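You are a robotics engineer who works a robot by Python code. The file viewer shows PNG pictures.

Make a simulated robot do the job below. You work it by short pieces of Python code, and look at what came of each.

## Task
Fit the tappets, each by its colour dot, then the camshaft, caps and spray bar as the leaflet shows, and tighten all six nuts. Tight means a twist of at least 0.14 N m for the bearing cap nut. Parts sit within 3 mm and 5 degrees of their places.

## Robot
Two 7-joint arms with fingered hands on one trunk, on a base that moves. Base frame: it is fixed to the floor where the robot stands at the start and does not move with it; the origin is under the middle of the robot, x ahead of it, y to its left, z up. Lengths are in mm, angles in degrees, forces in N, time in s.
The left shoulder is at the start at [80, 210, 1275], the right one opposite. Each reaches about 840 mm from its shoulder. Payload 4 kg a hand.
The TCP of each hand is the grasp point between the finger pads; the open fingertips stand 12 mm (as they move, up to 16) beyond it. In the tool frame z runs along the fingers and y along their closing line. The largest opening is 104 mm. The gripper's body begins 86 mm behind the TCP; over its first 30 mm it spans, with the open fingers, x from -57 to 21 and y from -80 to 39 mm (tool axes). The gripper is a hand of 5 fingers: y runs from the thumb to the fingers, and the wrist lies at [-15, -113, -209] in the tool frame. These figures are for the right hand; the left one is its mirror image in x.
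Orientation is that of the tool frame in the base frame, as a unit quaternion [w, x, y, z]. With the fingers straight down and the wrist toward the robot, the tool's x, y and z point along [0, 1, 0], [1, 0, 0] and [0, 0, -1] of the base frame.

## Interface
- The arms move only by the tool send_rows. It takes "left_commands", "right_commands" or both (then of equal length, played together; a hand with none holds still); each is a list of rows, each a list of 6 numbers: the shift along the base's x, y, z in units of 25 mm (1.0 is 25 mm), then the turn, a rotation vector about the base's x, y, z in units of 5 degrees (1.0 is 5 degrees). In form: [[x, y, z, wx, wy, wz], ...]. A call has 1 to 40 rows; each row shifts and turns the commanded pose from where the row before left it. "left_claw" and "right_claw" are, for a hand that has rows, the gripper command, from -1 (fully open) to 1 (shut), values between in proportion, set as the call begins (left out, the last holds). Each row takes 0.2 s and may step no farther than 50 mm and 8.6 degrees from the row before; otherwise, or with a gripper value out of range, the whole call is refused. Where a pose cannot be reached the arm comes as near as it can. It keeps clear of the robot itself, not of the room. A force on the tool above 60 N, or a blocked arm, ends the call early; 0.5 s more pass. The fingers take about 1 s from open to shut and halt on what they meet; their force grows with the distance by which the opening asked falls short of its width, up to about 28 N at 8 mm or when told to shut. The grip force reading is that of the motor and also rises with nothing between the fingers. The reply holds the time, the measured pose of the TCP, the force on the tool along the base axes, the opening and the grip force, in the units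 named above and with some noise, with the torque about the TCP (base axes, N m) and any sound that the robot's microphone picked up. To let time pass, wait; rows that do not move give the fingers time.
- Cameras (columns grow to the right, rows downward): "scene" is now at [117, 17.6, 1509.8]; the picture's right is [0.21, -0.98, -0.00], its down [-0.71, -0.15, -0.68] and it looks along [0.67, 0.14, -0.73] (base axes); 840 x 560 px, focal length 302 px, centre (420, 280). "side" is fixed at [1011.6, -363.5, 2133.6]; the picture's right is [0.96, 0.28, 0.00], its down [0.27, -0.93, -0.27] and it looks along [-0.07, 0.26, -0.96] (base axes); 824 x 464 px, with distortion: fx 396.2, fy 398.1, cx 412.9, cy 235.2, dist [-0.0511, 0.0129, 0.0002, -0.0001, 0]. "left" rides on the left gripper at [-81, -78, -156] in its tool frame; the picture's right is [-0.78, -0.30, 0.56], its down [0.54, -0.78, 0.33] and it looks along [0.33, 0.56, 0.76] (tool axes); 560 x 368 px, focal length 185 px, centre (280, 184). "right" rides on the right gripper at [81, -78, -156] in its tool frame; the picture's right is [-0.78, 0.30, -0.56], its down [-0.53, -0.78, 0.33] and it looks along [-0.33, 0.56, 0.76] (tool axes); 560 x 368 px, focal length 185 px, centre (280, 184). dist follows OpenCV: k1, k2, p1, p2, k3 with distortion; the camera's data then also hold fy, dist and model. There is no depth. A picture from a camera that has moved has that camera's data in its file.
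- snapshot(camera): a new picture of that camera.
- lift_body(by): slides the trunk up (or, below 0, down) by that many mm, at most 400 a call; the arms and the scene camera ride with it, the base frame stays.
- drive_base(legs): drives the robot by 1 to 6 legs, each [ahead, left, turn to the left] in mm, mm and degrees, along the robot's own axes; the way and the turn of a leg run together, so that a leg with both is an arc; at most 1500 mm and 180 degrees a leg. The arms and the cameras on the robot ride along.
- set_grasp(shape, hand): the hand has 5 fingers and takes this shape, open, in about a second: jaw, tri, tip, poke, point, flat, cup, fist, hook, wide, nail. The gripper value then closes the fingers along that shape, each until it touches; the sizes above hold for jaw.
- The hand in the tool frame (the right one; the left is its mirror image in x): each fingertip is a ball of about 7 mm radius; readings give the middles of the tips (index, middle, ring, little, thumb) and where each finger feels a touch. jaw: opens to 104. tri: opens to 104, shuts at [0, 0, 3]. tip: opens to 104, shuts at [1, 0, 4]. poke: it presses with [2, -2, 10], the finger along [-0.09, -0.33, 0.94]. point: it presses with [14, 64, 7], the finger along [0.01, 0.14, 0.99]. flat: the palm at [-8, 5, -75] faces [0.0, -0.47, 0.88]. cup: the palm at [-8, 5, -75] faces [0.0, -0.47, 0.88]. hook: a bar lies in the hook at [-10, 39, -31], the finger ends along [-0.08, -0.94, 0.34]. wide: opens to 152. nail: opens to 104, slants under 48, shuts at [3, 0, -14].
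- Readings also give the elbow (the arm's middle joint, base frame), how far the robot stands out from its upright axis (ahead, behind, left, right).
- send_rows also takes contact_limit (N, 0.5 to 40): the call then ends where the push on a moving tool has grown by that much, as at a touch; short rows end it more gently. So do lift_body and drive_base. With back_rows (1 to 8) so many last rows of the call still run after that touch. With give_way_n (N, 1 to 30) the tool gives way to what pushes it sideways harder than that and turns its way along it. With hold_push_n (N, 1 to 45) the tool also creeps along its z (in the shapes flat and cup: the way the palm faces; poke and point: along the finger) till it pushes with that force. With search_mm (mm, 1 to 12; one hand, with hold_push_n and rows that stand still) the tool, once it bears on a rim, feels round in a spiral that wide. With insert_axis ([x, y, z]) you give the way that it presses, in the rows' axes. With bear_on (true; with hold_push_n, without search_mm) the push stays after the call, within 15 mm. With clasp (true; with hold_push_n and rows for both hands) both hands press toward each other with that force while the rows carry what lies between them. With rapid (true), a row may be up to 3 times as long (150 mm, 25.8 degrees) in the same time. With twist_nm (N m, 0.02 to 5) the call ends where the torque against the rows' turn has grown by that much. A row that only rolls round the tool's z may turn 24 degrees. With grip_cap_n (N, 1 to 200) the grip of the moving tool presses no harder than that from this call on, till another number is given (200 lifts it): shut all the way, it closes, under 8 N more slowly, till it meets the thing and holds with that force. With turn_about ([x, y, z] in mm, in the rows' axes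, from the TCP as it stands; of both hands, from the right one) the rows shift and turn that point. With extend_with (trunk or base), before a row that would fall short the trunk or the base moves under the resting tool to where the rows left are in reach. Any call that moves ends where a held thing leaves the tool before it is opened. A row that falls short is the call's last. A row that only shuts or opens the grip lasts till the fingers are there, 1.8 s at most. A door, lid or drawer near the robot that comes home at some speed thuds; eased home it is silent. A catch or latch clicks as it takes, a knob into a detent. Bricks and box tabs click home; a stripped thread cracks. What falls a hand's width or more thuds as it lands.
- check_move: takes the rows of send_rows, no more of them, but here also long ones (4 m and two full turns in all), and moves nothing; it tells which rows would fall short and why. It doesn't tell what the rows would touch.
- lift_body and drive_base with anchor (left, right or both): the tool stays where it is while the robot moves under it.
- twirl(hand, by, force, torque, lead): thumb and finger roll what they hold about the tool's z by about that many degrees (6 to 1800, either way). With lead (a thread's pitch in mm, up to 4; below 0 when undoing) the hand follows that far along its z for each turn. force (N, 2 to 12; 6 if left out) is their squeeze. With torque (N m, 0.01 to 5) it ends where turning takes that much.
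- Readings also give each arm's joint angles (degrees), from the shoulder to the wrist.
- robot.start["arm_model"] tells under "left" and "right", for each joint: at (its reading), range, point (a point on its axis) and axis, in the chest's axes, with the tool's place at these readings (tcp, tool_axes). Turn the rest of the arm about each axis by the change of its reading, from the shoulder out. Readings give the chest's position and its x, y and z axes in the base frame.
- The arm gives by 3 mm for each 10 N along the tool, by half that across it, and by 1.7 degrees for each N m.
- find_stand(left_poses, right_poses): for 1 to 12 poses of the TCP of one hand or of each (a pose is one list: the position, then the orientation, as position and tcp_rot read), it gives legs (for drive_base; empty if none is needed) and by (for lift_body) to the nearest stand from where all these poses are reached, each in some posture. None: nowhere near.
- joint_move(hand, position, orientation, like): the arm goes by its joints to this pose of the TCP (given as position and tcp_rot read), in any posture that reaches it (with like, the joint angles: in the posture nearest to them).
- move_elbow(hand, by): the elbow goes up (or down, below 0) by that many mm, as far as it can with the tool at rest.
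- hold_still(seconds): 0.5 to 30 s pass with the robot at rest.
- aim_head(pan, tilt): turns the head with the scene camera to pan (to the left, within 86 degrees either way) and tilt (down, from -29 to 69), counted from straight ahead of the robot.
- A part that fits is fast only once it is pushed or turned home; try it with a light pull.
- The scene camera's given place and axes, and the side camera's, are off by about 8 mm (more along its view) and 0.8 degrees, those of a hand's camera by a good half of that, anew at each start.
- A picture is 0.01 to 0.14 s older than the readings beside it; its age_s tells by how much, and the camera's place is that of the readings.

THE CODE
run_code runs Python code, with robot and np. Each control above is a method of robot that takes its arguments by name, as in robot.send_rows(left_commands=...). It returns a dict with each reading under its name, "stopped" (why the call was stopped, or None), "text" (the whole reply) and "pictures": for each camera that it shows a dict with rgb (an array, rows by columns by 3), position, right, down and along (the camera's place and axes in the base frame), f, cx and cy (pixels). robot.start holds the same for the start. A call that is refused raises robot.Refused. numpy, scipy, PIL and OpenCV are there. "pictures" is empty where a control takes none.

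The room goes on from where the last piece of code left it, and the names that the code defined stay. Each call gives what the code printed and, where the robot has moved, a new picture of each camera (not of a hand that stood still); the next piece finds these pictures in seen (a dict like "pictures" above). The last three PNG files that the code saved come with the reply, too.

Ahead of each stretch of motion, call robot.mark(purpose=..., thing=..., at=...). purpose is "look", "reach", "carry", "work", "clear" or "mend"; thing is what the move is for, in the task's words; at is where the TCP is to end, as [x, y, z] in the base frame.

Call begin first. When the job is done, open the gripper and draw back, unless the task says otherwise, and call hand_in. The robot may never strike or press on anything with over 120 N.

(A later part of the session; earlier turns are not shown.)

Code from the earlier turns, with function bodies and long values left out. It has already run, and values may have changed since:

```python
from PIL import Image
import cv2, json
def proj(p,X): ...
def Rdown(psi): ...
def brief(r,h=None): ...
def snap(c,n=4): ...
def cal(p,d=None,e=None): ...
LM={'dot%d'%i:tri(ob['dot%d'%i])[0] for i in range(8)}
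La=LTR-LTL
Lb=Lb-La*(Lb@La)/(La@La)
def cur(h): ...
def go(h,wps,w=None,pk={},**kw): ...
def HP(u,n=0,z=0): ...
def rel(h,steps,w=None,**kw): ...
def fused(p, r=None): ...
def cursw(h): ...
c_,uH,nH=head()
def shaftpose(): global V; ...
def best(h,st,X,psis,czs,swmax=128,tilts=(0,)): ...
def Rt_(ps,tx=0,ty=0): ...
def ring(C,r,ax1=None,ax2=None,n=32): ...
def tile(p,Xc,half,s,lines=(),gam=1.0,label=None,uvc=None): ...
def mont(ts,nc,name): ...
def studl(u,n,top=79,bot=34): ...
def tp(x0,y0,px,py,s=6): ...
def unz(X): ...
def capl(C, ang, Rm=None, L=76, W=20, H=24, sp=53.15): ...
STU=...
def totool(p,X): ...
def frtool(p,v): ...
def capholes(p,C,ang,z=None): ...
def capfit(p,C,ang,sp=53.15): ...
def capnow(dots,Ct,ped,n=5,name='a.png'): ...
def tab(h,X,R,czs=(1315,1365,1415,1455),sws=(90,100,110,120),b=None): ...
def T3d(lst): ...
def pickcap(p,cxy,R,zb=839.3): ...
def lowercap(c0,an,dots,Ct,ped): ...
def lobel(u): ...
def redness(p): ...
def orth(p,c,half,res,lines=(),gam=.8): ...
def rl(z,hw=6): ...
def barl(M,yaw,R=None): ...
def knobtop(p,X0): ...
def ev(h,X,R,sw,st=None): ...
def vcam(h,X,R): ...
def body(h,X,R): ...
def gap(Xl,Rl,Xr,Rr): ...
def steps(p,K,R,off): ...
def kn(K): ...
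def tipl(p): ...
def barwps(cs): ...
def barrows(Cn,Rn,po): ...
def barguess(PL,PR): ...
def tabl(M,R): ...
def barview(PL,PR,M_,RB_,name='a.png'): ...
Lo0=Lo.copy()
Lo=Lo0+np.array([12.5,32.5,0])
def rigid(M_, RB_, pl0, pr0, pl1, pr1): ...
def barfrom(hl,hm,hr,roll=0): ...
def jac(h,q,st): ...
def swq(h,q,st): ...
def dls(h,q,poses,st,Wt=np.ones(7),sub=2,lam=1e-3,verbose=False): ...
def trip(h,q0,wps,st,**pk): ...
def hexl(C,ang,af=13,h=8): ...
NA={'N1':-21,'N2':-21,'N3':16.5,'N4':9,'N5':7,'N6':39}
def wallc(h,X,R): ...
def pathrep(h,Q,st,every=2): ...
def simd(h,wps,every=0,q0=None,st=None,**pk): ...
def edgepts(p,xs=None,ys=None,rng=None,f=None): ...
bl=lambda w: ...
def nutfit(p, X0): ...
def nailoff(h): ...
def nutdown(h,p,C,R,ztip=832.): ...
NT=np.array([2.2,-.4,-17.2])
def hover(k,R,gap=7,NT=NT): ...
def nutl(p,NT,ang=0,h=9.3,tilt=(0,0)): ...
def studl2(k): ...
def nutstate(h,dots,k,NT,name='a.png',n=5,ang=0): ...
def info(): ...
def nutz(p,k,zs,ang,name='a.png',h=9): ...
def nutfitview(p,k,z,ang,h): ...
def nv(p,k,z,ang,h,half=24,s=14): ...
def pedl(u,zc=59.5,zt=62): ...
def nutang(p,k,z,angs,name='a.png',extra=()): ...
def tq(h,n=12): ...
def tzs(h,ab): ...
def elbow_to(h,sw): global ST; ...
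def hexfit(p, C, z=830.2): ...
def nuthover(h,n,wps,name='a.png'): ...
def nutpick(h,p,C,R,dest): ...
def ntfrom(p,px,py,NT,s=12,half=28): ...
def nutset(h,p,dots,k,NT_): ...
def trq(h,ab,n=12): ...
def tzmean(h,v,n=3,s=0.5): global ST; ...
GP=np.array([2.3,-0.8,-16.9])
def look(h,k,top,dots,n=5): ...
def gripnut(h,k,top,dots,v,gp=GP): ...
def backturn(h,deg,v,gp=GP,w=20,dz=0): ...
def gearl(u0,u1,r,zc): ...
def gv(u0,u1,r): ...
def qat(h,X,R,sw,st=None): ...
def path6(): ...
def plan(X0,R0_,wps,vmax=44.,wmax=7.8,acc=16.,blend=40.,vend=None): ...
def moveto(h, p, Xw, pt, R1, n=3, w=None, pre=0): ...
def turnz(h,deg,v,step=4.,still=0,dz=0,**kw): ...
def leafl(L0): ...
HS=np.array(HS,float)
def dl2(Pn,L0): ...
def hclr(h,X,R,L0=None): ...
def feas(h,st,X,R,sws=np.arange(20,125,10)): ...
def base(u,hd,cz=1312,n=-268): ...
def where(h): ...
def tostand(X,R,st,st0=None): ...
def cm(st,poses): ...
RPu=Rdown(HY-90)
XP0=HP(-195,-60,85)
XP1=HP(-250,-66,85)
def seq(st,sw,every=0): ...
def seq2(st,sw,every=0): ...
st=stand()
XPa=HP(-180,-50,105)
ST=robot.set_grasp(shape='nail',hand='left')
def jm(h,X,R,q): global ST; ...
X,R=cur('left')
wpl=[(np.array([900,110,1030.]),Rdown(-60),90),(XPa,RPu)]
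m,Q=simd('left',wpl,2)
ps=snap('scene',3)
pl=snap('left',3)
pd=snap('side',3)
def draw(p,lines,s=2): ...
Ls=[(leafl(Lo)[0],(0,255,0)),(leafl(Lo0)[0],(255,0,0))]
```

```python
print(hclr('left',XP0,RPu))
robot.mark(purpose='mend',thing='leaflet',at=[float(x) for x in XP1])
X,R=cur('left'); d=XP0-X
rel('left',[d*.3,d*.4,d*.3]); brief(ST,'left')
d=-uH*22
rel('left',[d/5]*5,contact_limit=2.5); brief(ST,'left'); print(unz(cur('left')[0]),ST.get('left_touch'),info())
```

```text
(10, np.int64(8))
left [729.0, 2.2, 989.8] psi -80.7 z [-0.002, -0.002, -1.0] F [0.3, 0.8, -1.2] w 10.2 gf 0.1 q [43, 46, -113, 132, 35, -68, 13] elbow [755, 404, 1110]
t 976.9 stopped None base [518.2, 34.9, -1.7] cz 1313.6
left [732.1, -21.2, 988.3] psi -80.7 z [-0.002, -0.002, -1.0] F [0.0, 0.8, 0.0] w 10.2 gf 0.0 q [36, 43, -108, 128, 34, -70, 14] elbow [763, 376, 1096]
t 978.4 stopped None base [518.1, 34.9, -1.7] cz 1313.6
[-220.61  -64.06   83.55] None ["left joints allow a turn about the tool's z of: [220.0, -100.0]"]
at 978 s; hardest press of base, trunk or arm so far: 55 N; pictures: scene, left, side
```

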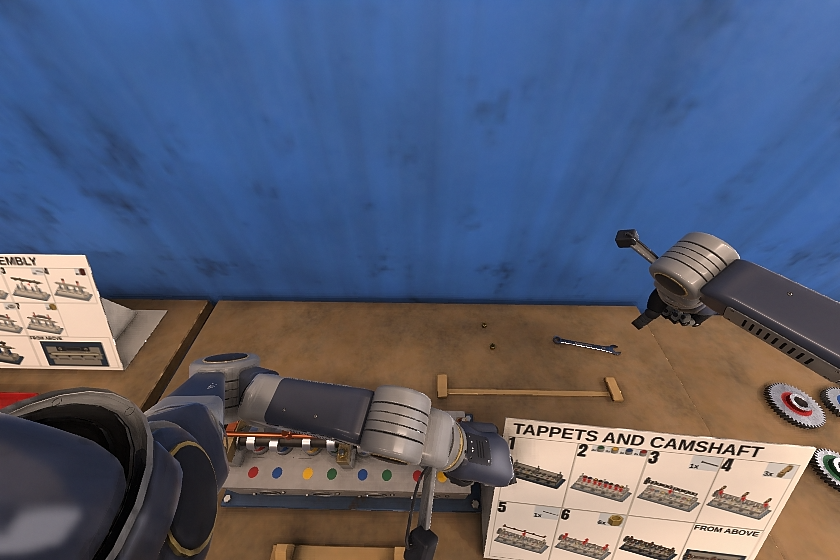

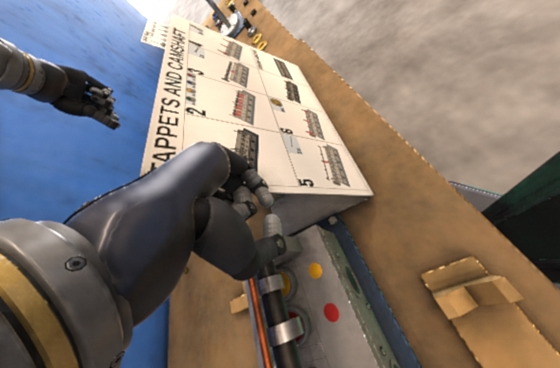

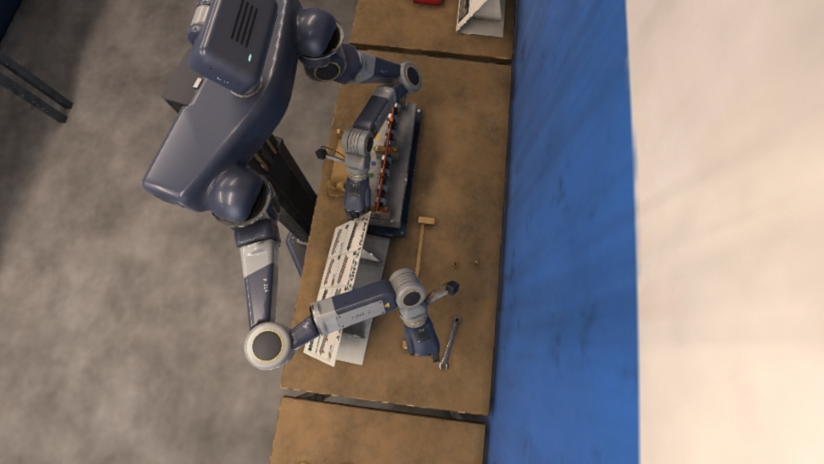

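```python
ps=snap('scene',4); pl=snap('left',4); pd=snap('side',4)
X,R=cur('left'); P=X+(HS[:,:3]*[-1,1,1])@R.T
print(hclr('left',X,R)); 
for i in range(len(HS)): 
    dd=dl2(P[i:i+1],Lo)[0]-HS[i,3]
    if dd<15: print(i,np.round(HS[i],0),np.round(unz(P[i])),round(dd,1))
E=Lo+Lb*.68
mont([tile(ps,E,50,8,[leafl(Lo)[0]],.6),tile(pd,E,50,8,[leafl(Lo)[0]],.6)],2,'a.png')
mont([tile(pl,E,80,6,[],.6),tile(pl,E,80,6,[leafl(Lo)[0]],.6)],2,'b.png')
```

```text
(-4, np.int64(13))
0 [  4.  15. -13.   8.] [-236.  -68.   97.] 12.6
1 [  5.  25. -17.   8.] [-246.  -69.  101.] 7.8
2 [  5.  35. -22.   8.] [-256.  -69.  106.] 7.9
3 [  7.  43. -33.   9.] [-264.  -71.  117.] 14.3
8 [-11.  40. -36.  10.] [-261.  -53.  120.] -0.0
9 [-11.  15. -33.   8.] [-236.  -53.  117.] 11.2
11 [-11.  36. -60.  10.] [-256.  -53.  144.] 11.8
13 [-28.  40. -36.  10.] [-260.  -36.  120.] -4.3
14 [-28.  15. -33.   8.] [-235.  -36.  117.] 10.7
16 [-28.  36. -60.  10.] [-256.  -36.  144.] -2.8
17 [-28.  28. -85.  12.] [-248.  -36.  169.] 9.1
18 [-43.  40. -36.  10.] [-260.  -21.  120.] 8.6
21 [-43.  36. -60.  10.] [-256.  -21.  144.] -4.3
22 [-43.  28. -85.  12.] [-248.  -21.  169.] -2.0
23 [-41.  20. -95.  17.] [-240.  -23.  178.] 3.7
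at 978 s; hardest press of base, trunk or arm so far: 55 N; pictures: a.png, b.png
```

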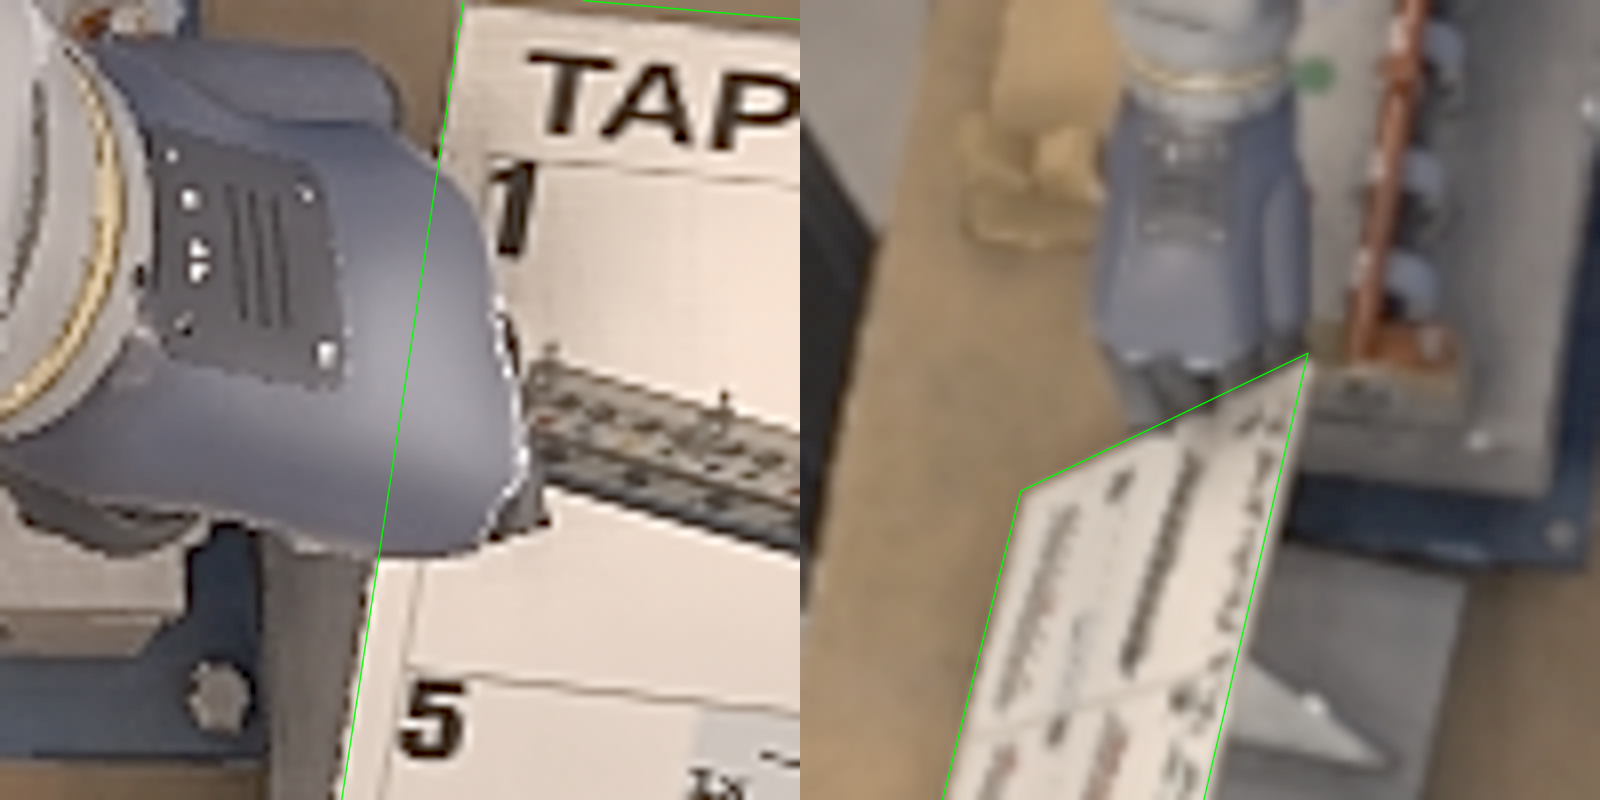

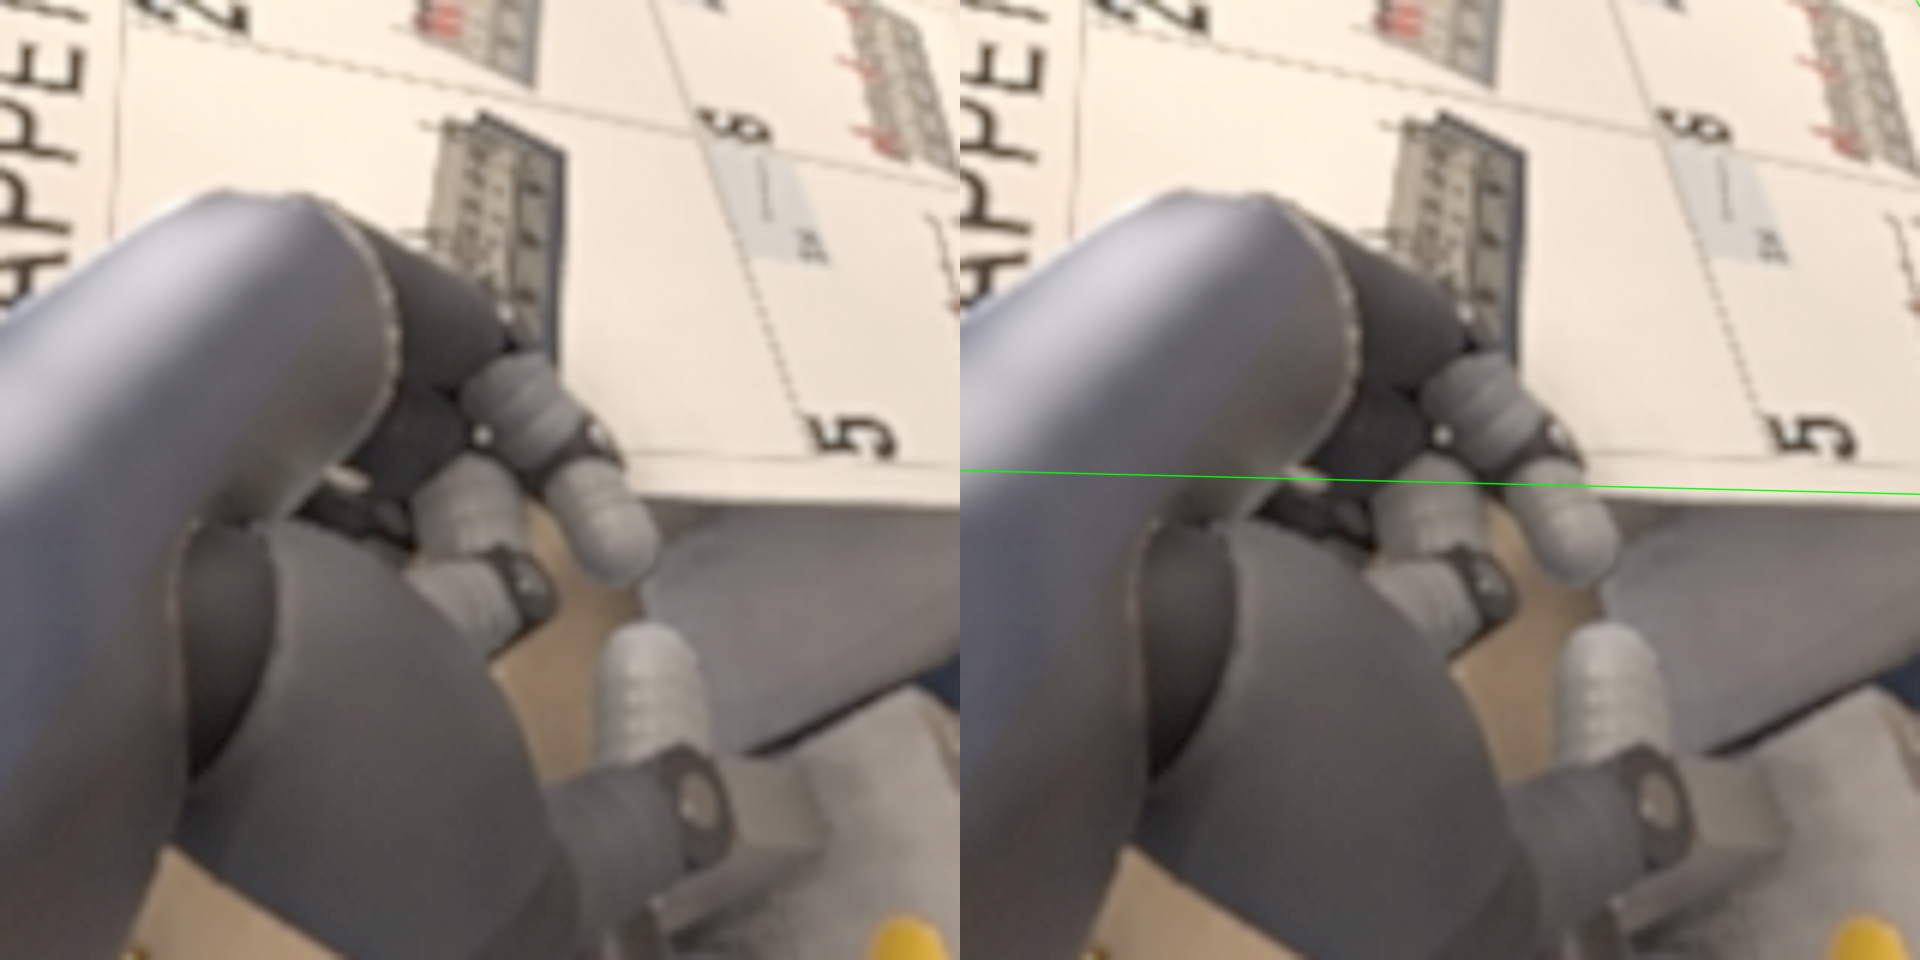

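```python
d=-uH*20
rel('left',[d/4]*4,contact_limit=2.5); brief(ST,'left'); print(unz(cur('left')[0]),ST.get('left_touch'),ST['left_wrist_torque'],info())
```

```text
left [737.7, -38.8, 987.9] psi -80.7 z [-0.002, -0.002, -1.0] F [-0.5, 1.3, -0.5] w 10.3 gf 0.0 q [30, 42, -103, 125, 34, -72, 14] elbow [771, 354, 1095]
t 979.6 stopped None base [518.2, 34.9, -1.7] cz 1313.2
[-238.88  -61.33   83.15] [None, None, [29.4, 34.0, -45.0], None, None] [-0.03, 0.01, 0.01] ["left joints allow a turn about the tool's z of: [210.0, -70.0]"]
at 980 s; hardest press of base, trunk or arm so far: 55 N; pictures: scene, left, side
```

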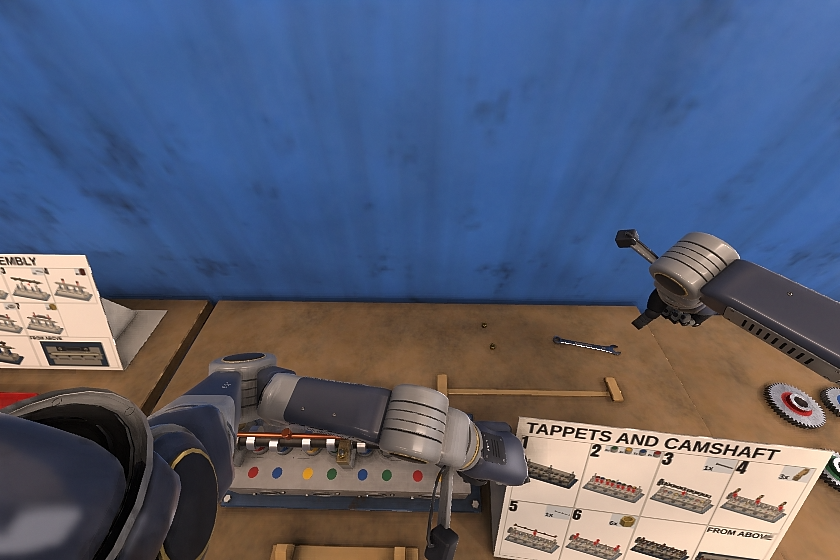

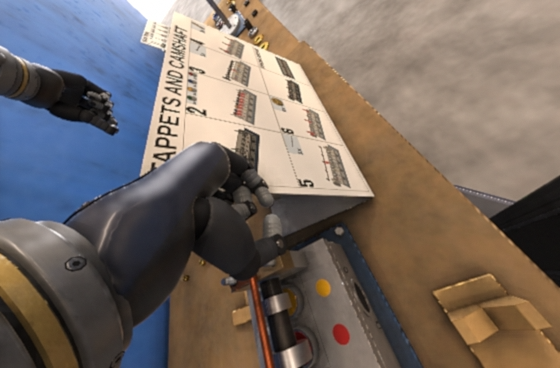

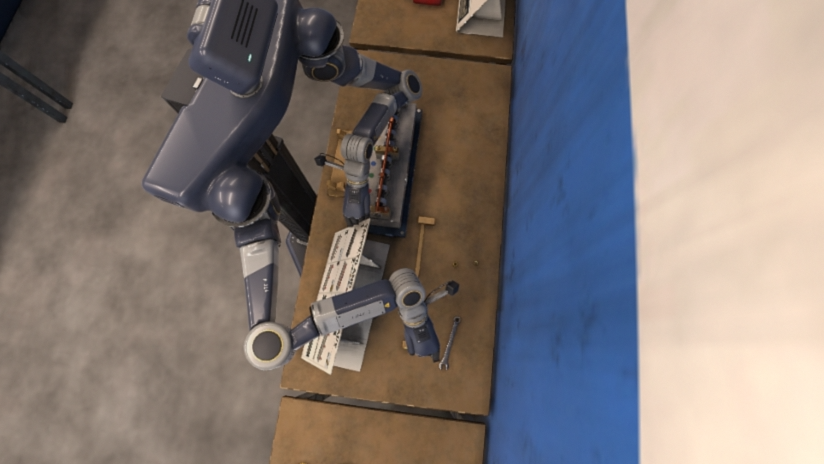

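```python
ps2=snap('scene',4); pd2=snap('side',4)
def corner_tiles(p,L0,half=24,s=12,gam=.7):
    Ls=[(leafl(Lo)[0],(0,255,0)),(leafl(Lo0)[0],(255,0,0))]
    return [tile(p,P,half,s,Ls,gam,'c') for P in (L0+Lb,L0+La+Lb,L0,L0+La)]
Lm=(Lo+Lo0)/2
mont(corner_tiles(pd,Lm,20,10)+corner_tiles(pd2,Lm,20,10)+corner_tiles(ps,Lm,40,5)[:3]+[np.zeros((400,400,3),np.uint8)]+corner_tiles(ps2,Lm,40,5)[:3],4,'a.png')
```

```text
at 980 s; hardest press of base, trunk or arm so far: 55 N; pictures: a.png
```

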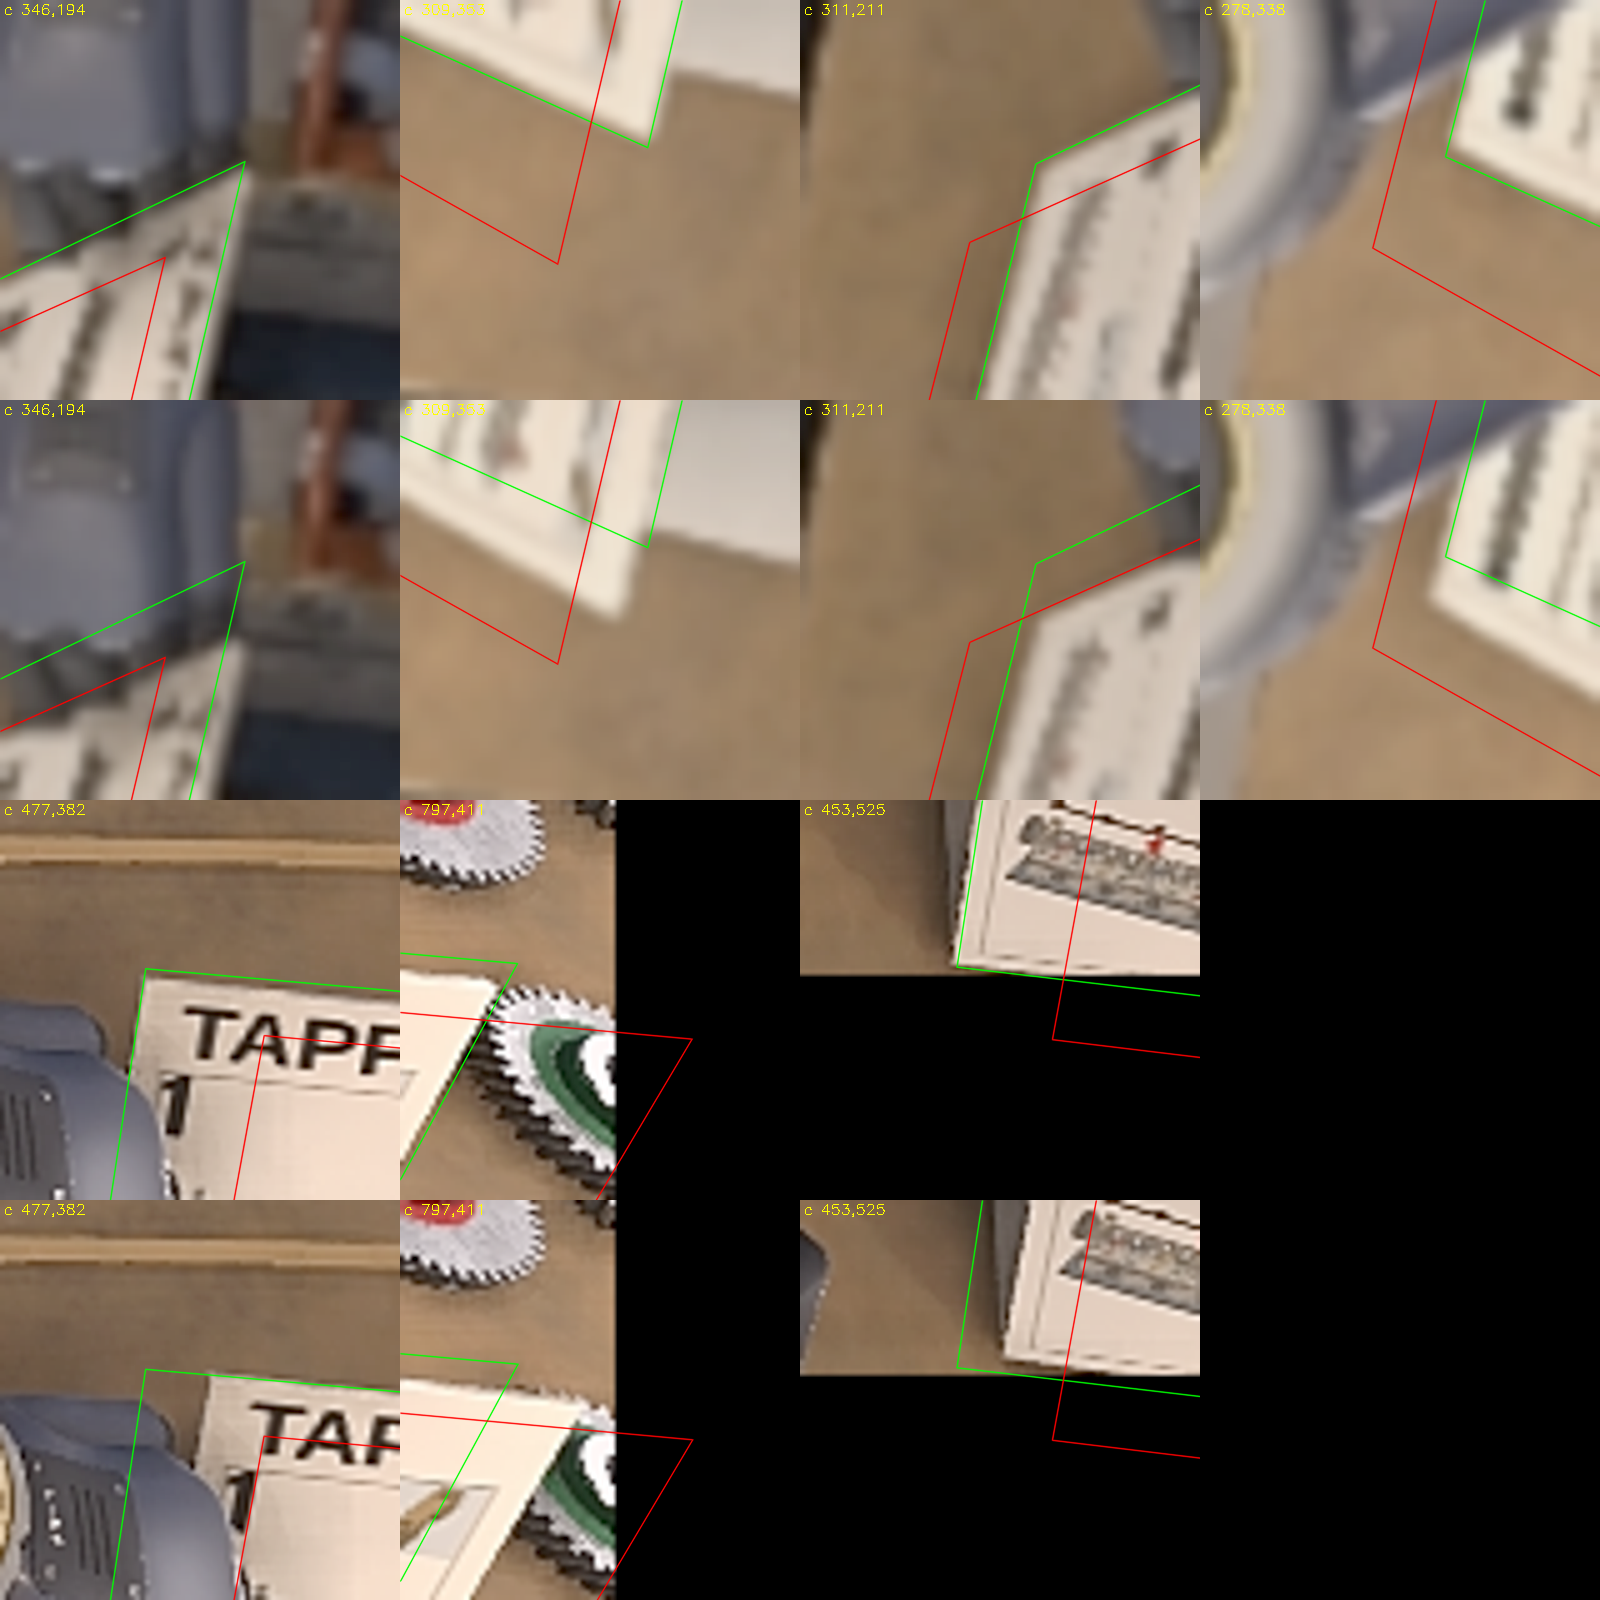

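```python
d=-uH*17-nH*6
rel('left',[d/4]*4,contact_limit=8); brief(ST,'left'); print(unz(cur('left')[0]),ST.get('left_touch'),round(cursw('left')))
ps3=snap('scene',4); pd3=snap('side',4)
mont(corner_tiles(pd3,Lo0,20,10)+corner_tiles(ps3,Lo0,40,5)[:3],4,'a.png')
```

```text
left [735.1, -57.0, 989.2] psi -80.7 z [-0.002, -0.002, -1.0] F [-0.5, -0.1, 0.5] w 10.7 gf 0.1 q [23, 40, -99, 123, 32, -73, 16] elbow [777, 331, 1086]
t 980.9 stopped None base [518.2, 34.9, -1.7] cz 1313.2
[-256.43  -66.79   84.45] None 46
at 981 s; hardest press of base, trunk or arm so far: 55 N; pictures: scene, left, side, a.png
```

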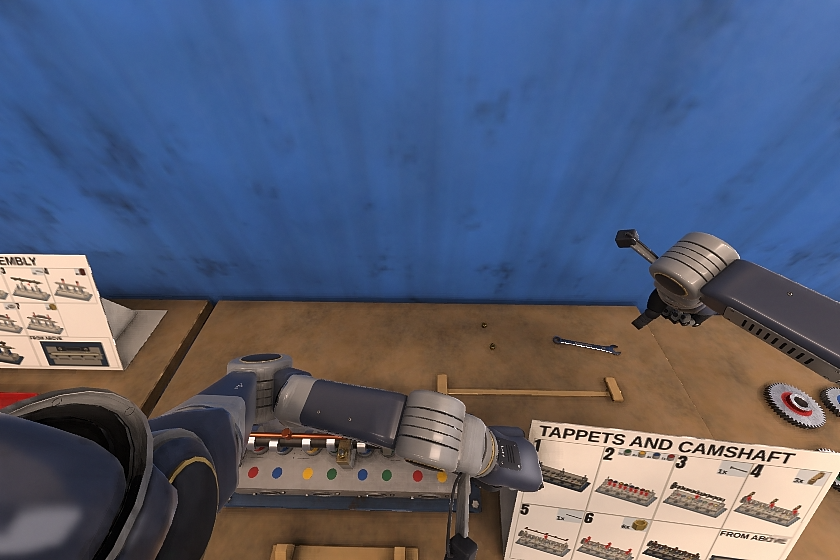

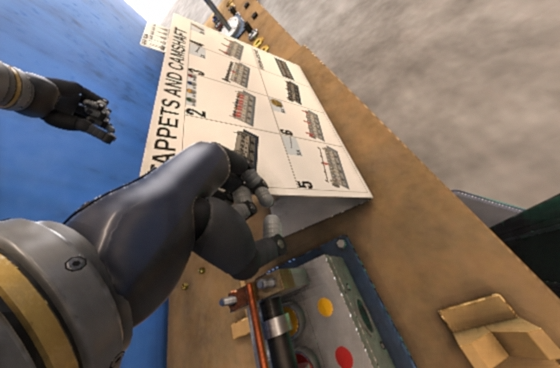

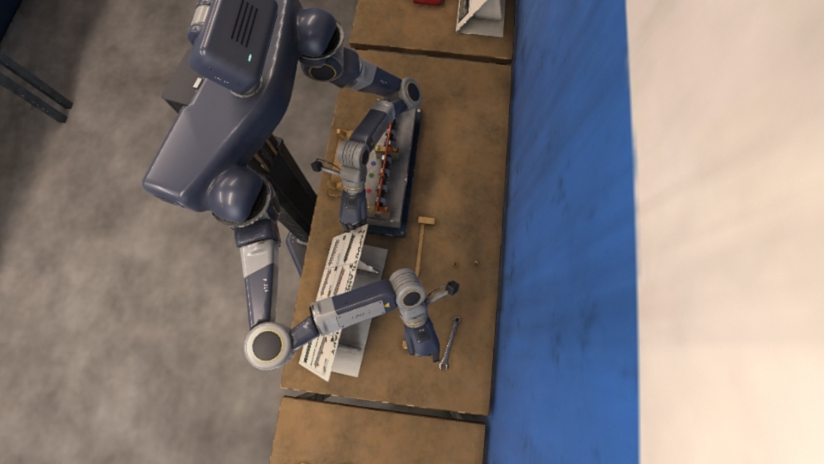

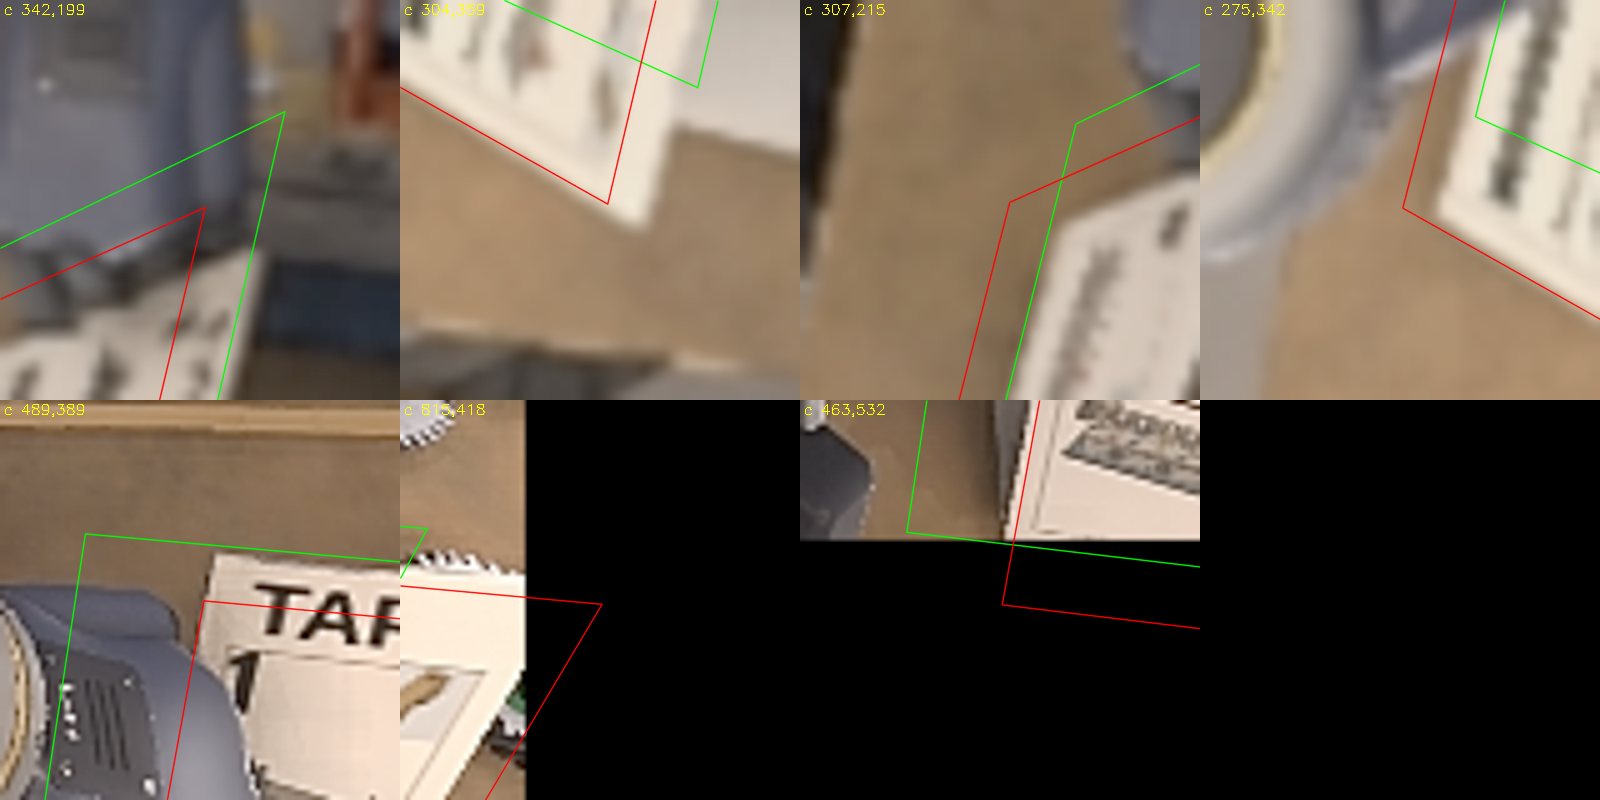

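```python
Lo1=Lo.copy(); Lo=Lo1-35*uH-3*nH
print(unz(Lo)); print({k:np.round(unz(v),1) for k,v in STU.items()}); print(unz(LM['N1']),unz(LM['N2']),NA)
Rn=Rdown(-21)
Xh=LM['N2']+[0,0,26]
wps=[(HP(-205,-55,108),Rdown(-76),25),(HP(-195,150,110),Rdown(-35),80),(Xh+[0,0,30],Rn,30)]
m,Q=simd('left',wps+[(Xh,Rn)],2)
```

```text
[-280.88 -156.75  -71.65]
{'Lr': array([208.7,  26.4,  79. ]), 'Lf': array([208.6, -26.8,  79. ]), 'Mr': array([-0.2, 26.4, 79. ]), 'Mf': array([ -0.2, -26.8,  79. ]), 'Rr': array([-208.7,   26.3,   79. ]), 'Rf': array([-208.7,  -26.8,   79. ])}
[-320.12  267.34  -75.75] [-306.33  336.51  -75.75] {'N1': -21, 'N2': -21, 'N3': 16.5, 'N4': 9, 'N5': 7, 'N6': 39}
0 [733 -49 993] tilt 0 sw 46 [  26   41 -100  125   33  -74   16] [146  23  22  74  68 190 432  57]
2 [ 759    0 1013] tilt 0 sw 48 [  39   44 -102  132   35  -76   18] [190  61  15  76  56 203 405  30]
4 [ 831   15 1014] tilt 0 sw 49 [ 41  44 -95 126  35 -78  22] [188  76  21  78  54 177 329  33]
6 [ 905   30 1013] tilt 0 sw 48 [ 38  45 -86 117  32 -79  28] [187 107  30  79  58 167 250  94]
8 [982  20 987] tilt 0 sw 49 [ 29  47 -80 101  29 -74  32] [171  84  41  74  75 144 173 163]
10 [1049   -5  945] tilt 0 sw 52 [ 17  49 -75  81  27 -64  34] [165 107  51  64  95 146 111 230]
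12 [1115  -32  902] tilt 0 sw 56 [  3  54 -70  56  29 -52  36] [185 170  54  52 100 187  49 300]
14 [1141  -42  862] tilt 0 sw 58 [ -6  55 -69  39  31 -43  35] [188 204  37  43 100 205  25 334]
15 [1141  -42  855] tilt 0 sw 58 [ -6  55 -68  38  32 -41  35] [187 206  36  41  98 204  25 336]
rows 16 min arm,hand,margin,|q6|,head,cam,wall,stud [146  23  15  41  54 140  25  30]
at 981 s; hardest press of base, trunk or arm so far: 55 N; pictures: none, as the robot has not moved
```

```python
p,C=nuthover('left','N2',wps)
```

```text
left [1141.6, -41.6, 885.3] psi -21.2 z [-0.009, 0.003, -1.0] F [0.5, -0.6, 0.9] w 24.0 gf 0.1 q [-4, 56, -68, 44, 32, -47, 35] elbow [844, 238, 1139]
t 984.4 stopped None base [518.1, 34.9, -1.7] cz 1314.9
sw 58 []
[1142.6  -41.8  830.2] [1.4 0.4 1.2]
at 984 s; hardest press of base, trunk or arm so far: 55 N; pictures: scene, left, side, a.png
```

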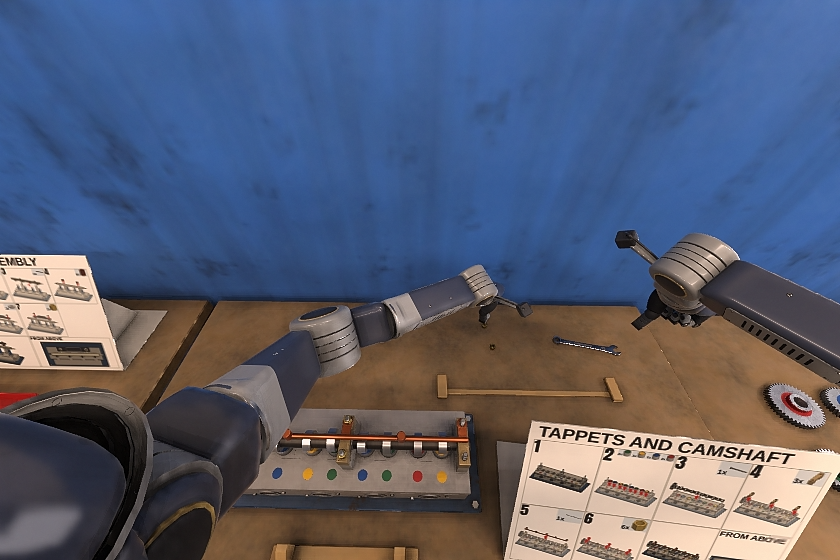

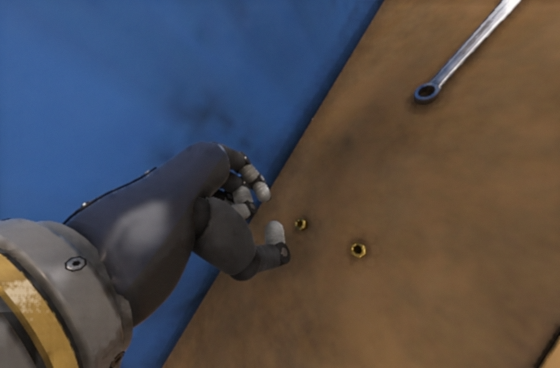

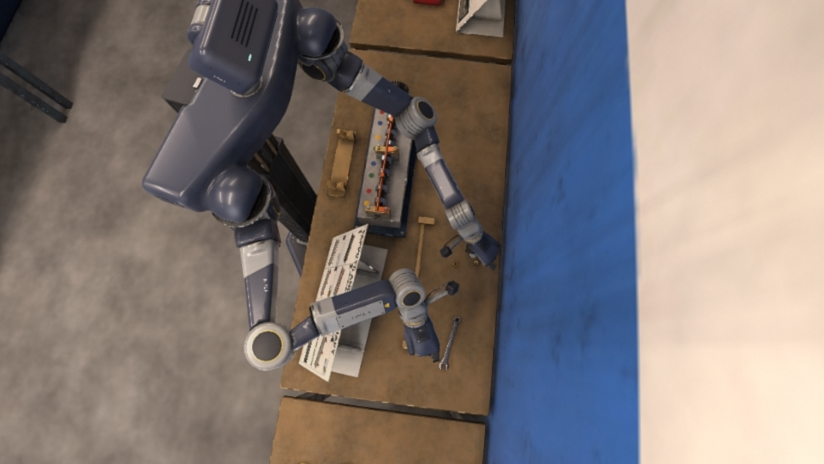

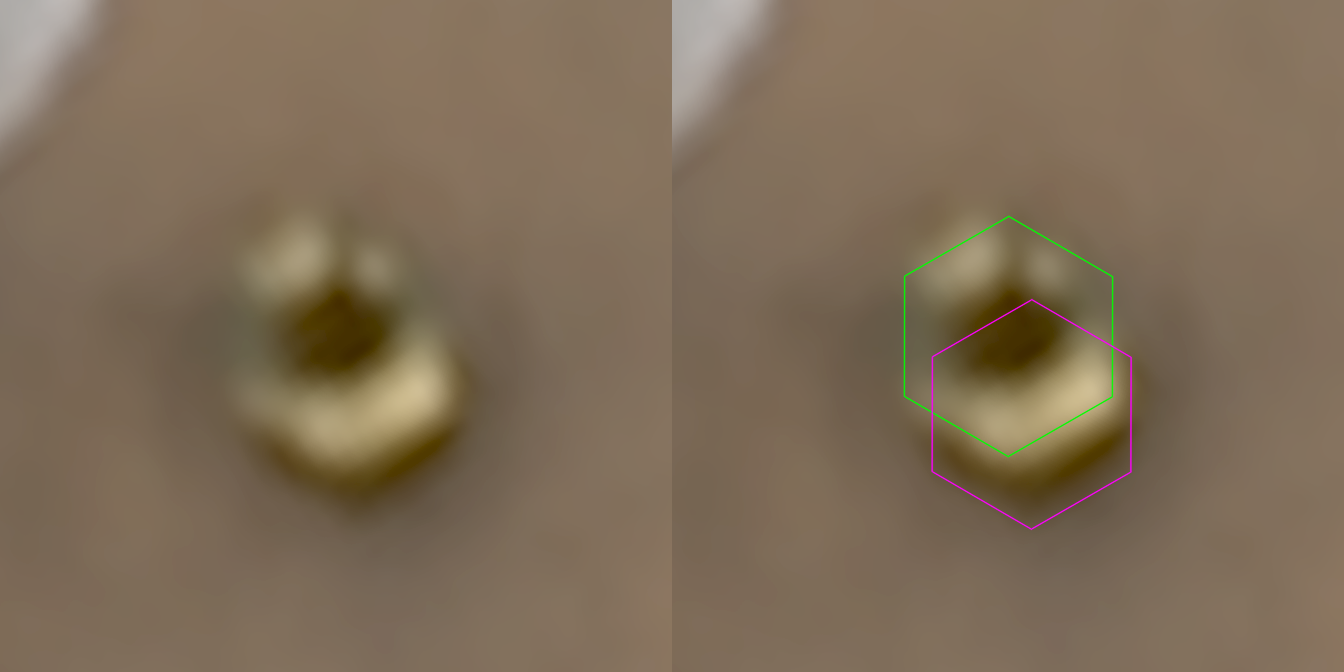

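```python
NTL=NT*[-1,1,1]
G2=nutpick('left',p,C,Rn,'Rr')
```

```text
[  2.9   2.7 -69.3] [-0.15 -0.54  0.24]
left [1142.8, -38.4, 816.3] psi -21.2 z [0.002, -0.003, -1.0] F [0.3, 0.3, -0.1] w 24.0 gf 0.2 q [-10, 53, -67, 28, 32, -34, 33] elbow [836, 212, 1126]
t 985.5 stopped None base [518.2, 34.9, -1.7] cz 1315.0
left [1142.8, -38.7, 813.2] psi -21.2 z [0.005, -0.007, -1.0] F [1.0, 1.2, 3.8] w 23.4 gf 0.1 q [-11, 53, -66, 27, 32, -33, 32] elbow [833, 210, 1126]
t 987.2 stopped None base [518.2, 34.9, -1.7] cz 1315.0
[[-3.2, 19.1, -13.8], [-3.1, -19.0, -14.4]] [[-6.0, 13.6, -7.2], None, None, None, None]
nut in tool [ -2.4   0.2 -17.4]
left [1142.8, -39.9, 812.3] psi -21.3 z [0.003, -0.005, -1.0] F [0.3, -0.2, 1.7] w 11.6 gf 5.2 q [-11, 53, -66, 27, 32, -33, 32] elbow [835, 205, 1124]
t 988.5 stopped None base [518.1, 34.9, -1.7] cz 1315.0
left [1144.3, -37.9, 833.1] psi -21.3 z [0.001, -0.004, -1.0] F [0.1, -0.3, -0.5] w 8.2 gf 5.7 q [-8, 53, -66, 33, 31, -37, 33] elbow [834, 220, 1130]
t 989.6 stopped None base [518.1, 34.9, -1.7] cz 1314.9
[[-3.1, 10.2, -11.9], [-1.7, -13.8, -14.5]] [[-2.8, 5.3, -13.1], None, None, None, [-1.9, -8.2, -15.3]]
at 990 s; hardest press of base, trunk or arm so far: 55 N; pictures: scene, left, side, a.png
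```

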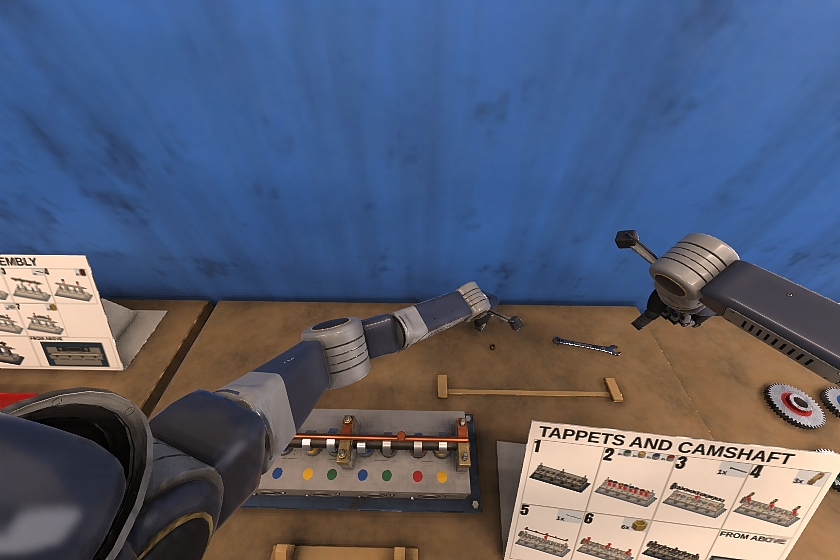

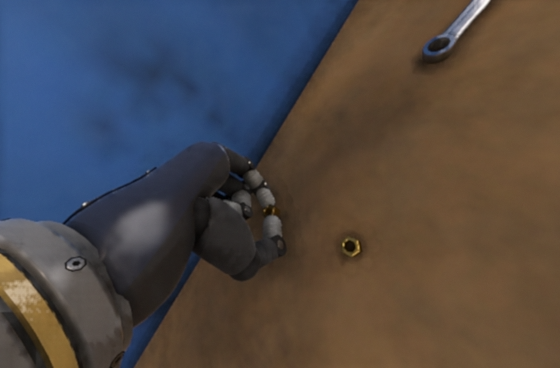

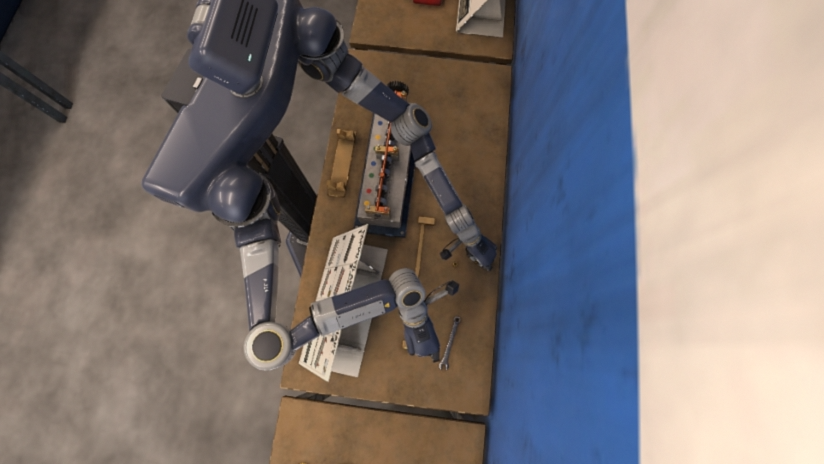

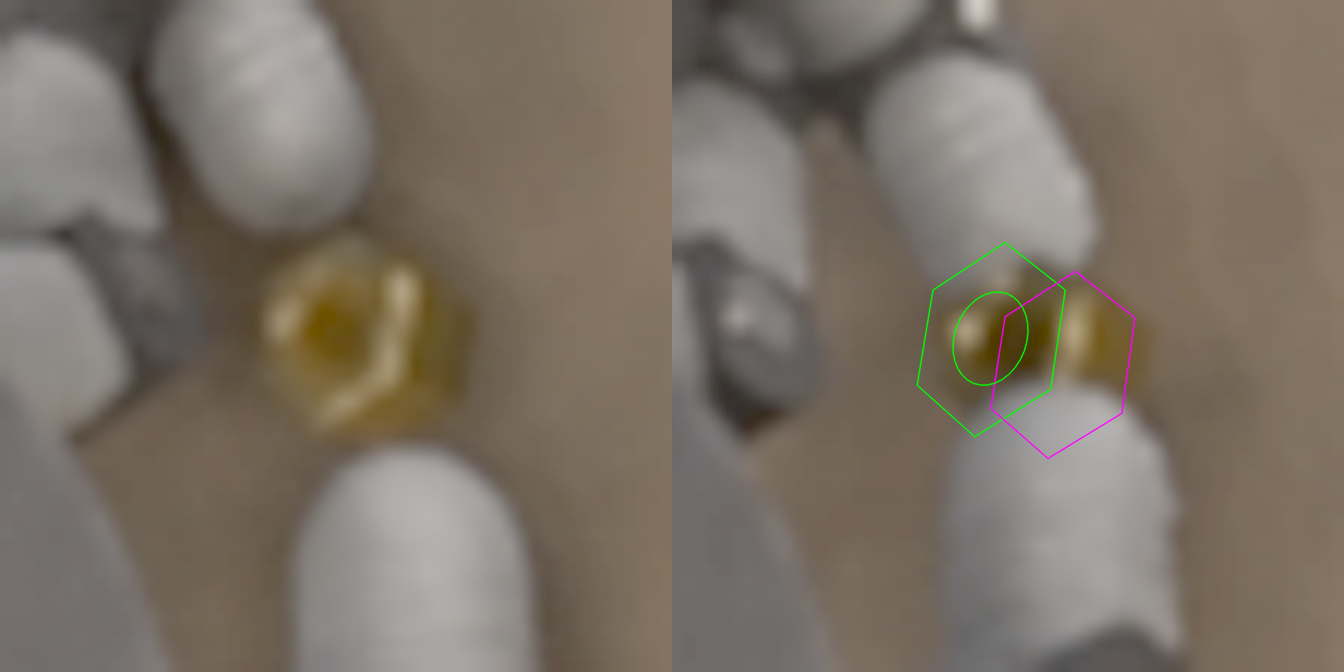

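```python
RP=Rdown(-55)
Xr=hover('Rr',RP,6,NTL); print(Xr,unz(Xr))
X,R=cur('left')
wps=[(HP(-275,290,10),Rdown(-25),60),(HP(-205,150,108),Rdown(-42),60),(Xr+[0,0,22],RP,14),(Xr,RP)]
m,Q=simd('left',wps,1)
for ps_ in (-25,-55,-80,-100,-130):
    R=Rdown(ps_); X=STU['Rr']+[0,0,-5.7]-R@np.array([-1,-2,-16.])
    print(ps_,hclr('left',X,R),[ev('left',X,R,s) for s in (50,58,65)])
```

```text
[821.45659609   5.84774645 981.85083376] [-208.1    28.45   77.1 ]
0 [1138  -36  842] tilt 0 sw 56 [ -6  53 -67  37  30 -39  34] [189 206  35  39  88 195  27 336]
1 [1125  -31  863] tilt 0 sw 55 [ -1  51 -68  47  28 -45  34] [188 187  45  45  86 183  39 317]
2 [1102  -23  894] tilt 0 sw 53 [  6  50 -70  60  27 -52  34] [182 158  58  52  86 167  61 287]
3 [1074  -14  923] tilt 0 sw 51 [ 12  49 -72  72  27 -59  32] [173 128  56  59  88 152  87 256]
4 [1043   -4  946] tilt 0 sw 49 [ 18  47 -74  83  28 -64  29] [168 103  51  64  89 140 117 224]
5 [1010    7  968] tilt 0 sw 48 [ 24  46 -76  93  29 -69  27] [170  87  46  69  82 137 148 191]
6 [977  17 989] tilt 0 sw 47 [ 29  45 -78 102  31 -73  24] [177  87  42  73  70 144 180 158]
7 [ 940   22 1005] tilt 0 sw 46 [ 33  44 -80 110  32 -76  23] [183  96  37  76  60 156 216 123]
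8 [ 900   20 1009] tilt 0 sw 45 [ 37  42 -85 116  32 -79  22] [182 105  31  79  51 163 257  86]
9 [ 860   13 1007] tilt 0 sw 43 [ 39  39 -90 122  30 -80  22] [177  82  25  80  45 162 299  47]
10 [ 830    7 1004] tilt 0 sw 42 [ 40  37 -95 125  27 -80  22] [175  67  22  80  42 166 331  22]
11 [821   6 989] tilt 0 sw 41 [  44   36 -101  124   25  -77   21] [167  65  23  77  35 154 339   5]
12 [821   6 982] tilt 0 sw 41 [  45   36 -103  124   24  -76   21] [164  66  23  76  33 148 339   4]
rows 13 min arm,hand,margin,|q6|,head,cam,wall,stud [164  65  22  39  33 137  27   4]
-25 (69, np.int64(28)) [(133, 63, 25, 70, 128, [29, 42, -109, 122, 6, -89, 69]), (133, 63, 25, 98, 128, [25, 49, -111, 122, 9, -88, 76]), (133, 63, 25, 112, 128, [23, 55, -112, 122, 12, -87, 82])]
-55 (61, np.int64(27)) [(154, 68, 26, 53, 130, [44, 42, -109, 121, 24, -69, 29]), (154, 68, 26, 78, 130, [41, 49, -110, 121, 25, -66, 36]), (154, 68, 26, 105, 130, [38, 55, -112, 121, 26, -63, 42])]
-80 (55, np.int64(7)) [(163, 67, 31, 51, 138, [45, 43, -101, 116, 48, -65, -9]), (163, 67, 31, 75, 138, [43, 49, -103, 116, 50, -60, -4]), (163, 67, 31, 101, 138, [41, 55, -106, 116, 52, -56, 0])]
-100 (51, np.int64(5)) [(164, 64, 39, 54, 146, [40, 43, -92, 108, 65, -71, -35]), (164, 64, 39, 78, 146, [39, 50, -96, 108, 69, -65, -32]), (164, 64, 39, 104, 146, [38, 55, -100, 108, 72, -60, -30])]
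-130 (48, np.int64(23)) [(155, 56, 30, 78, 140, [26, 46, -81, 96, 80, -85, -65]), (155, 56, 36, 100, 140, [27, 52, -87, 96, 85, -79, -64]), (155, 56, 41, 123, 140, [27, 57, -92, 96, 89, -74, -64])]
at 990 s; hardest press of base, trunk or arm so far: 55 N; pictures: none, as the robot has not moved
```

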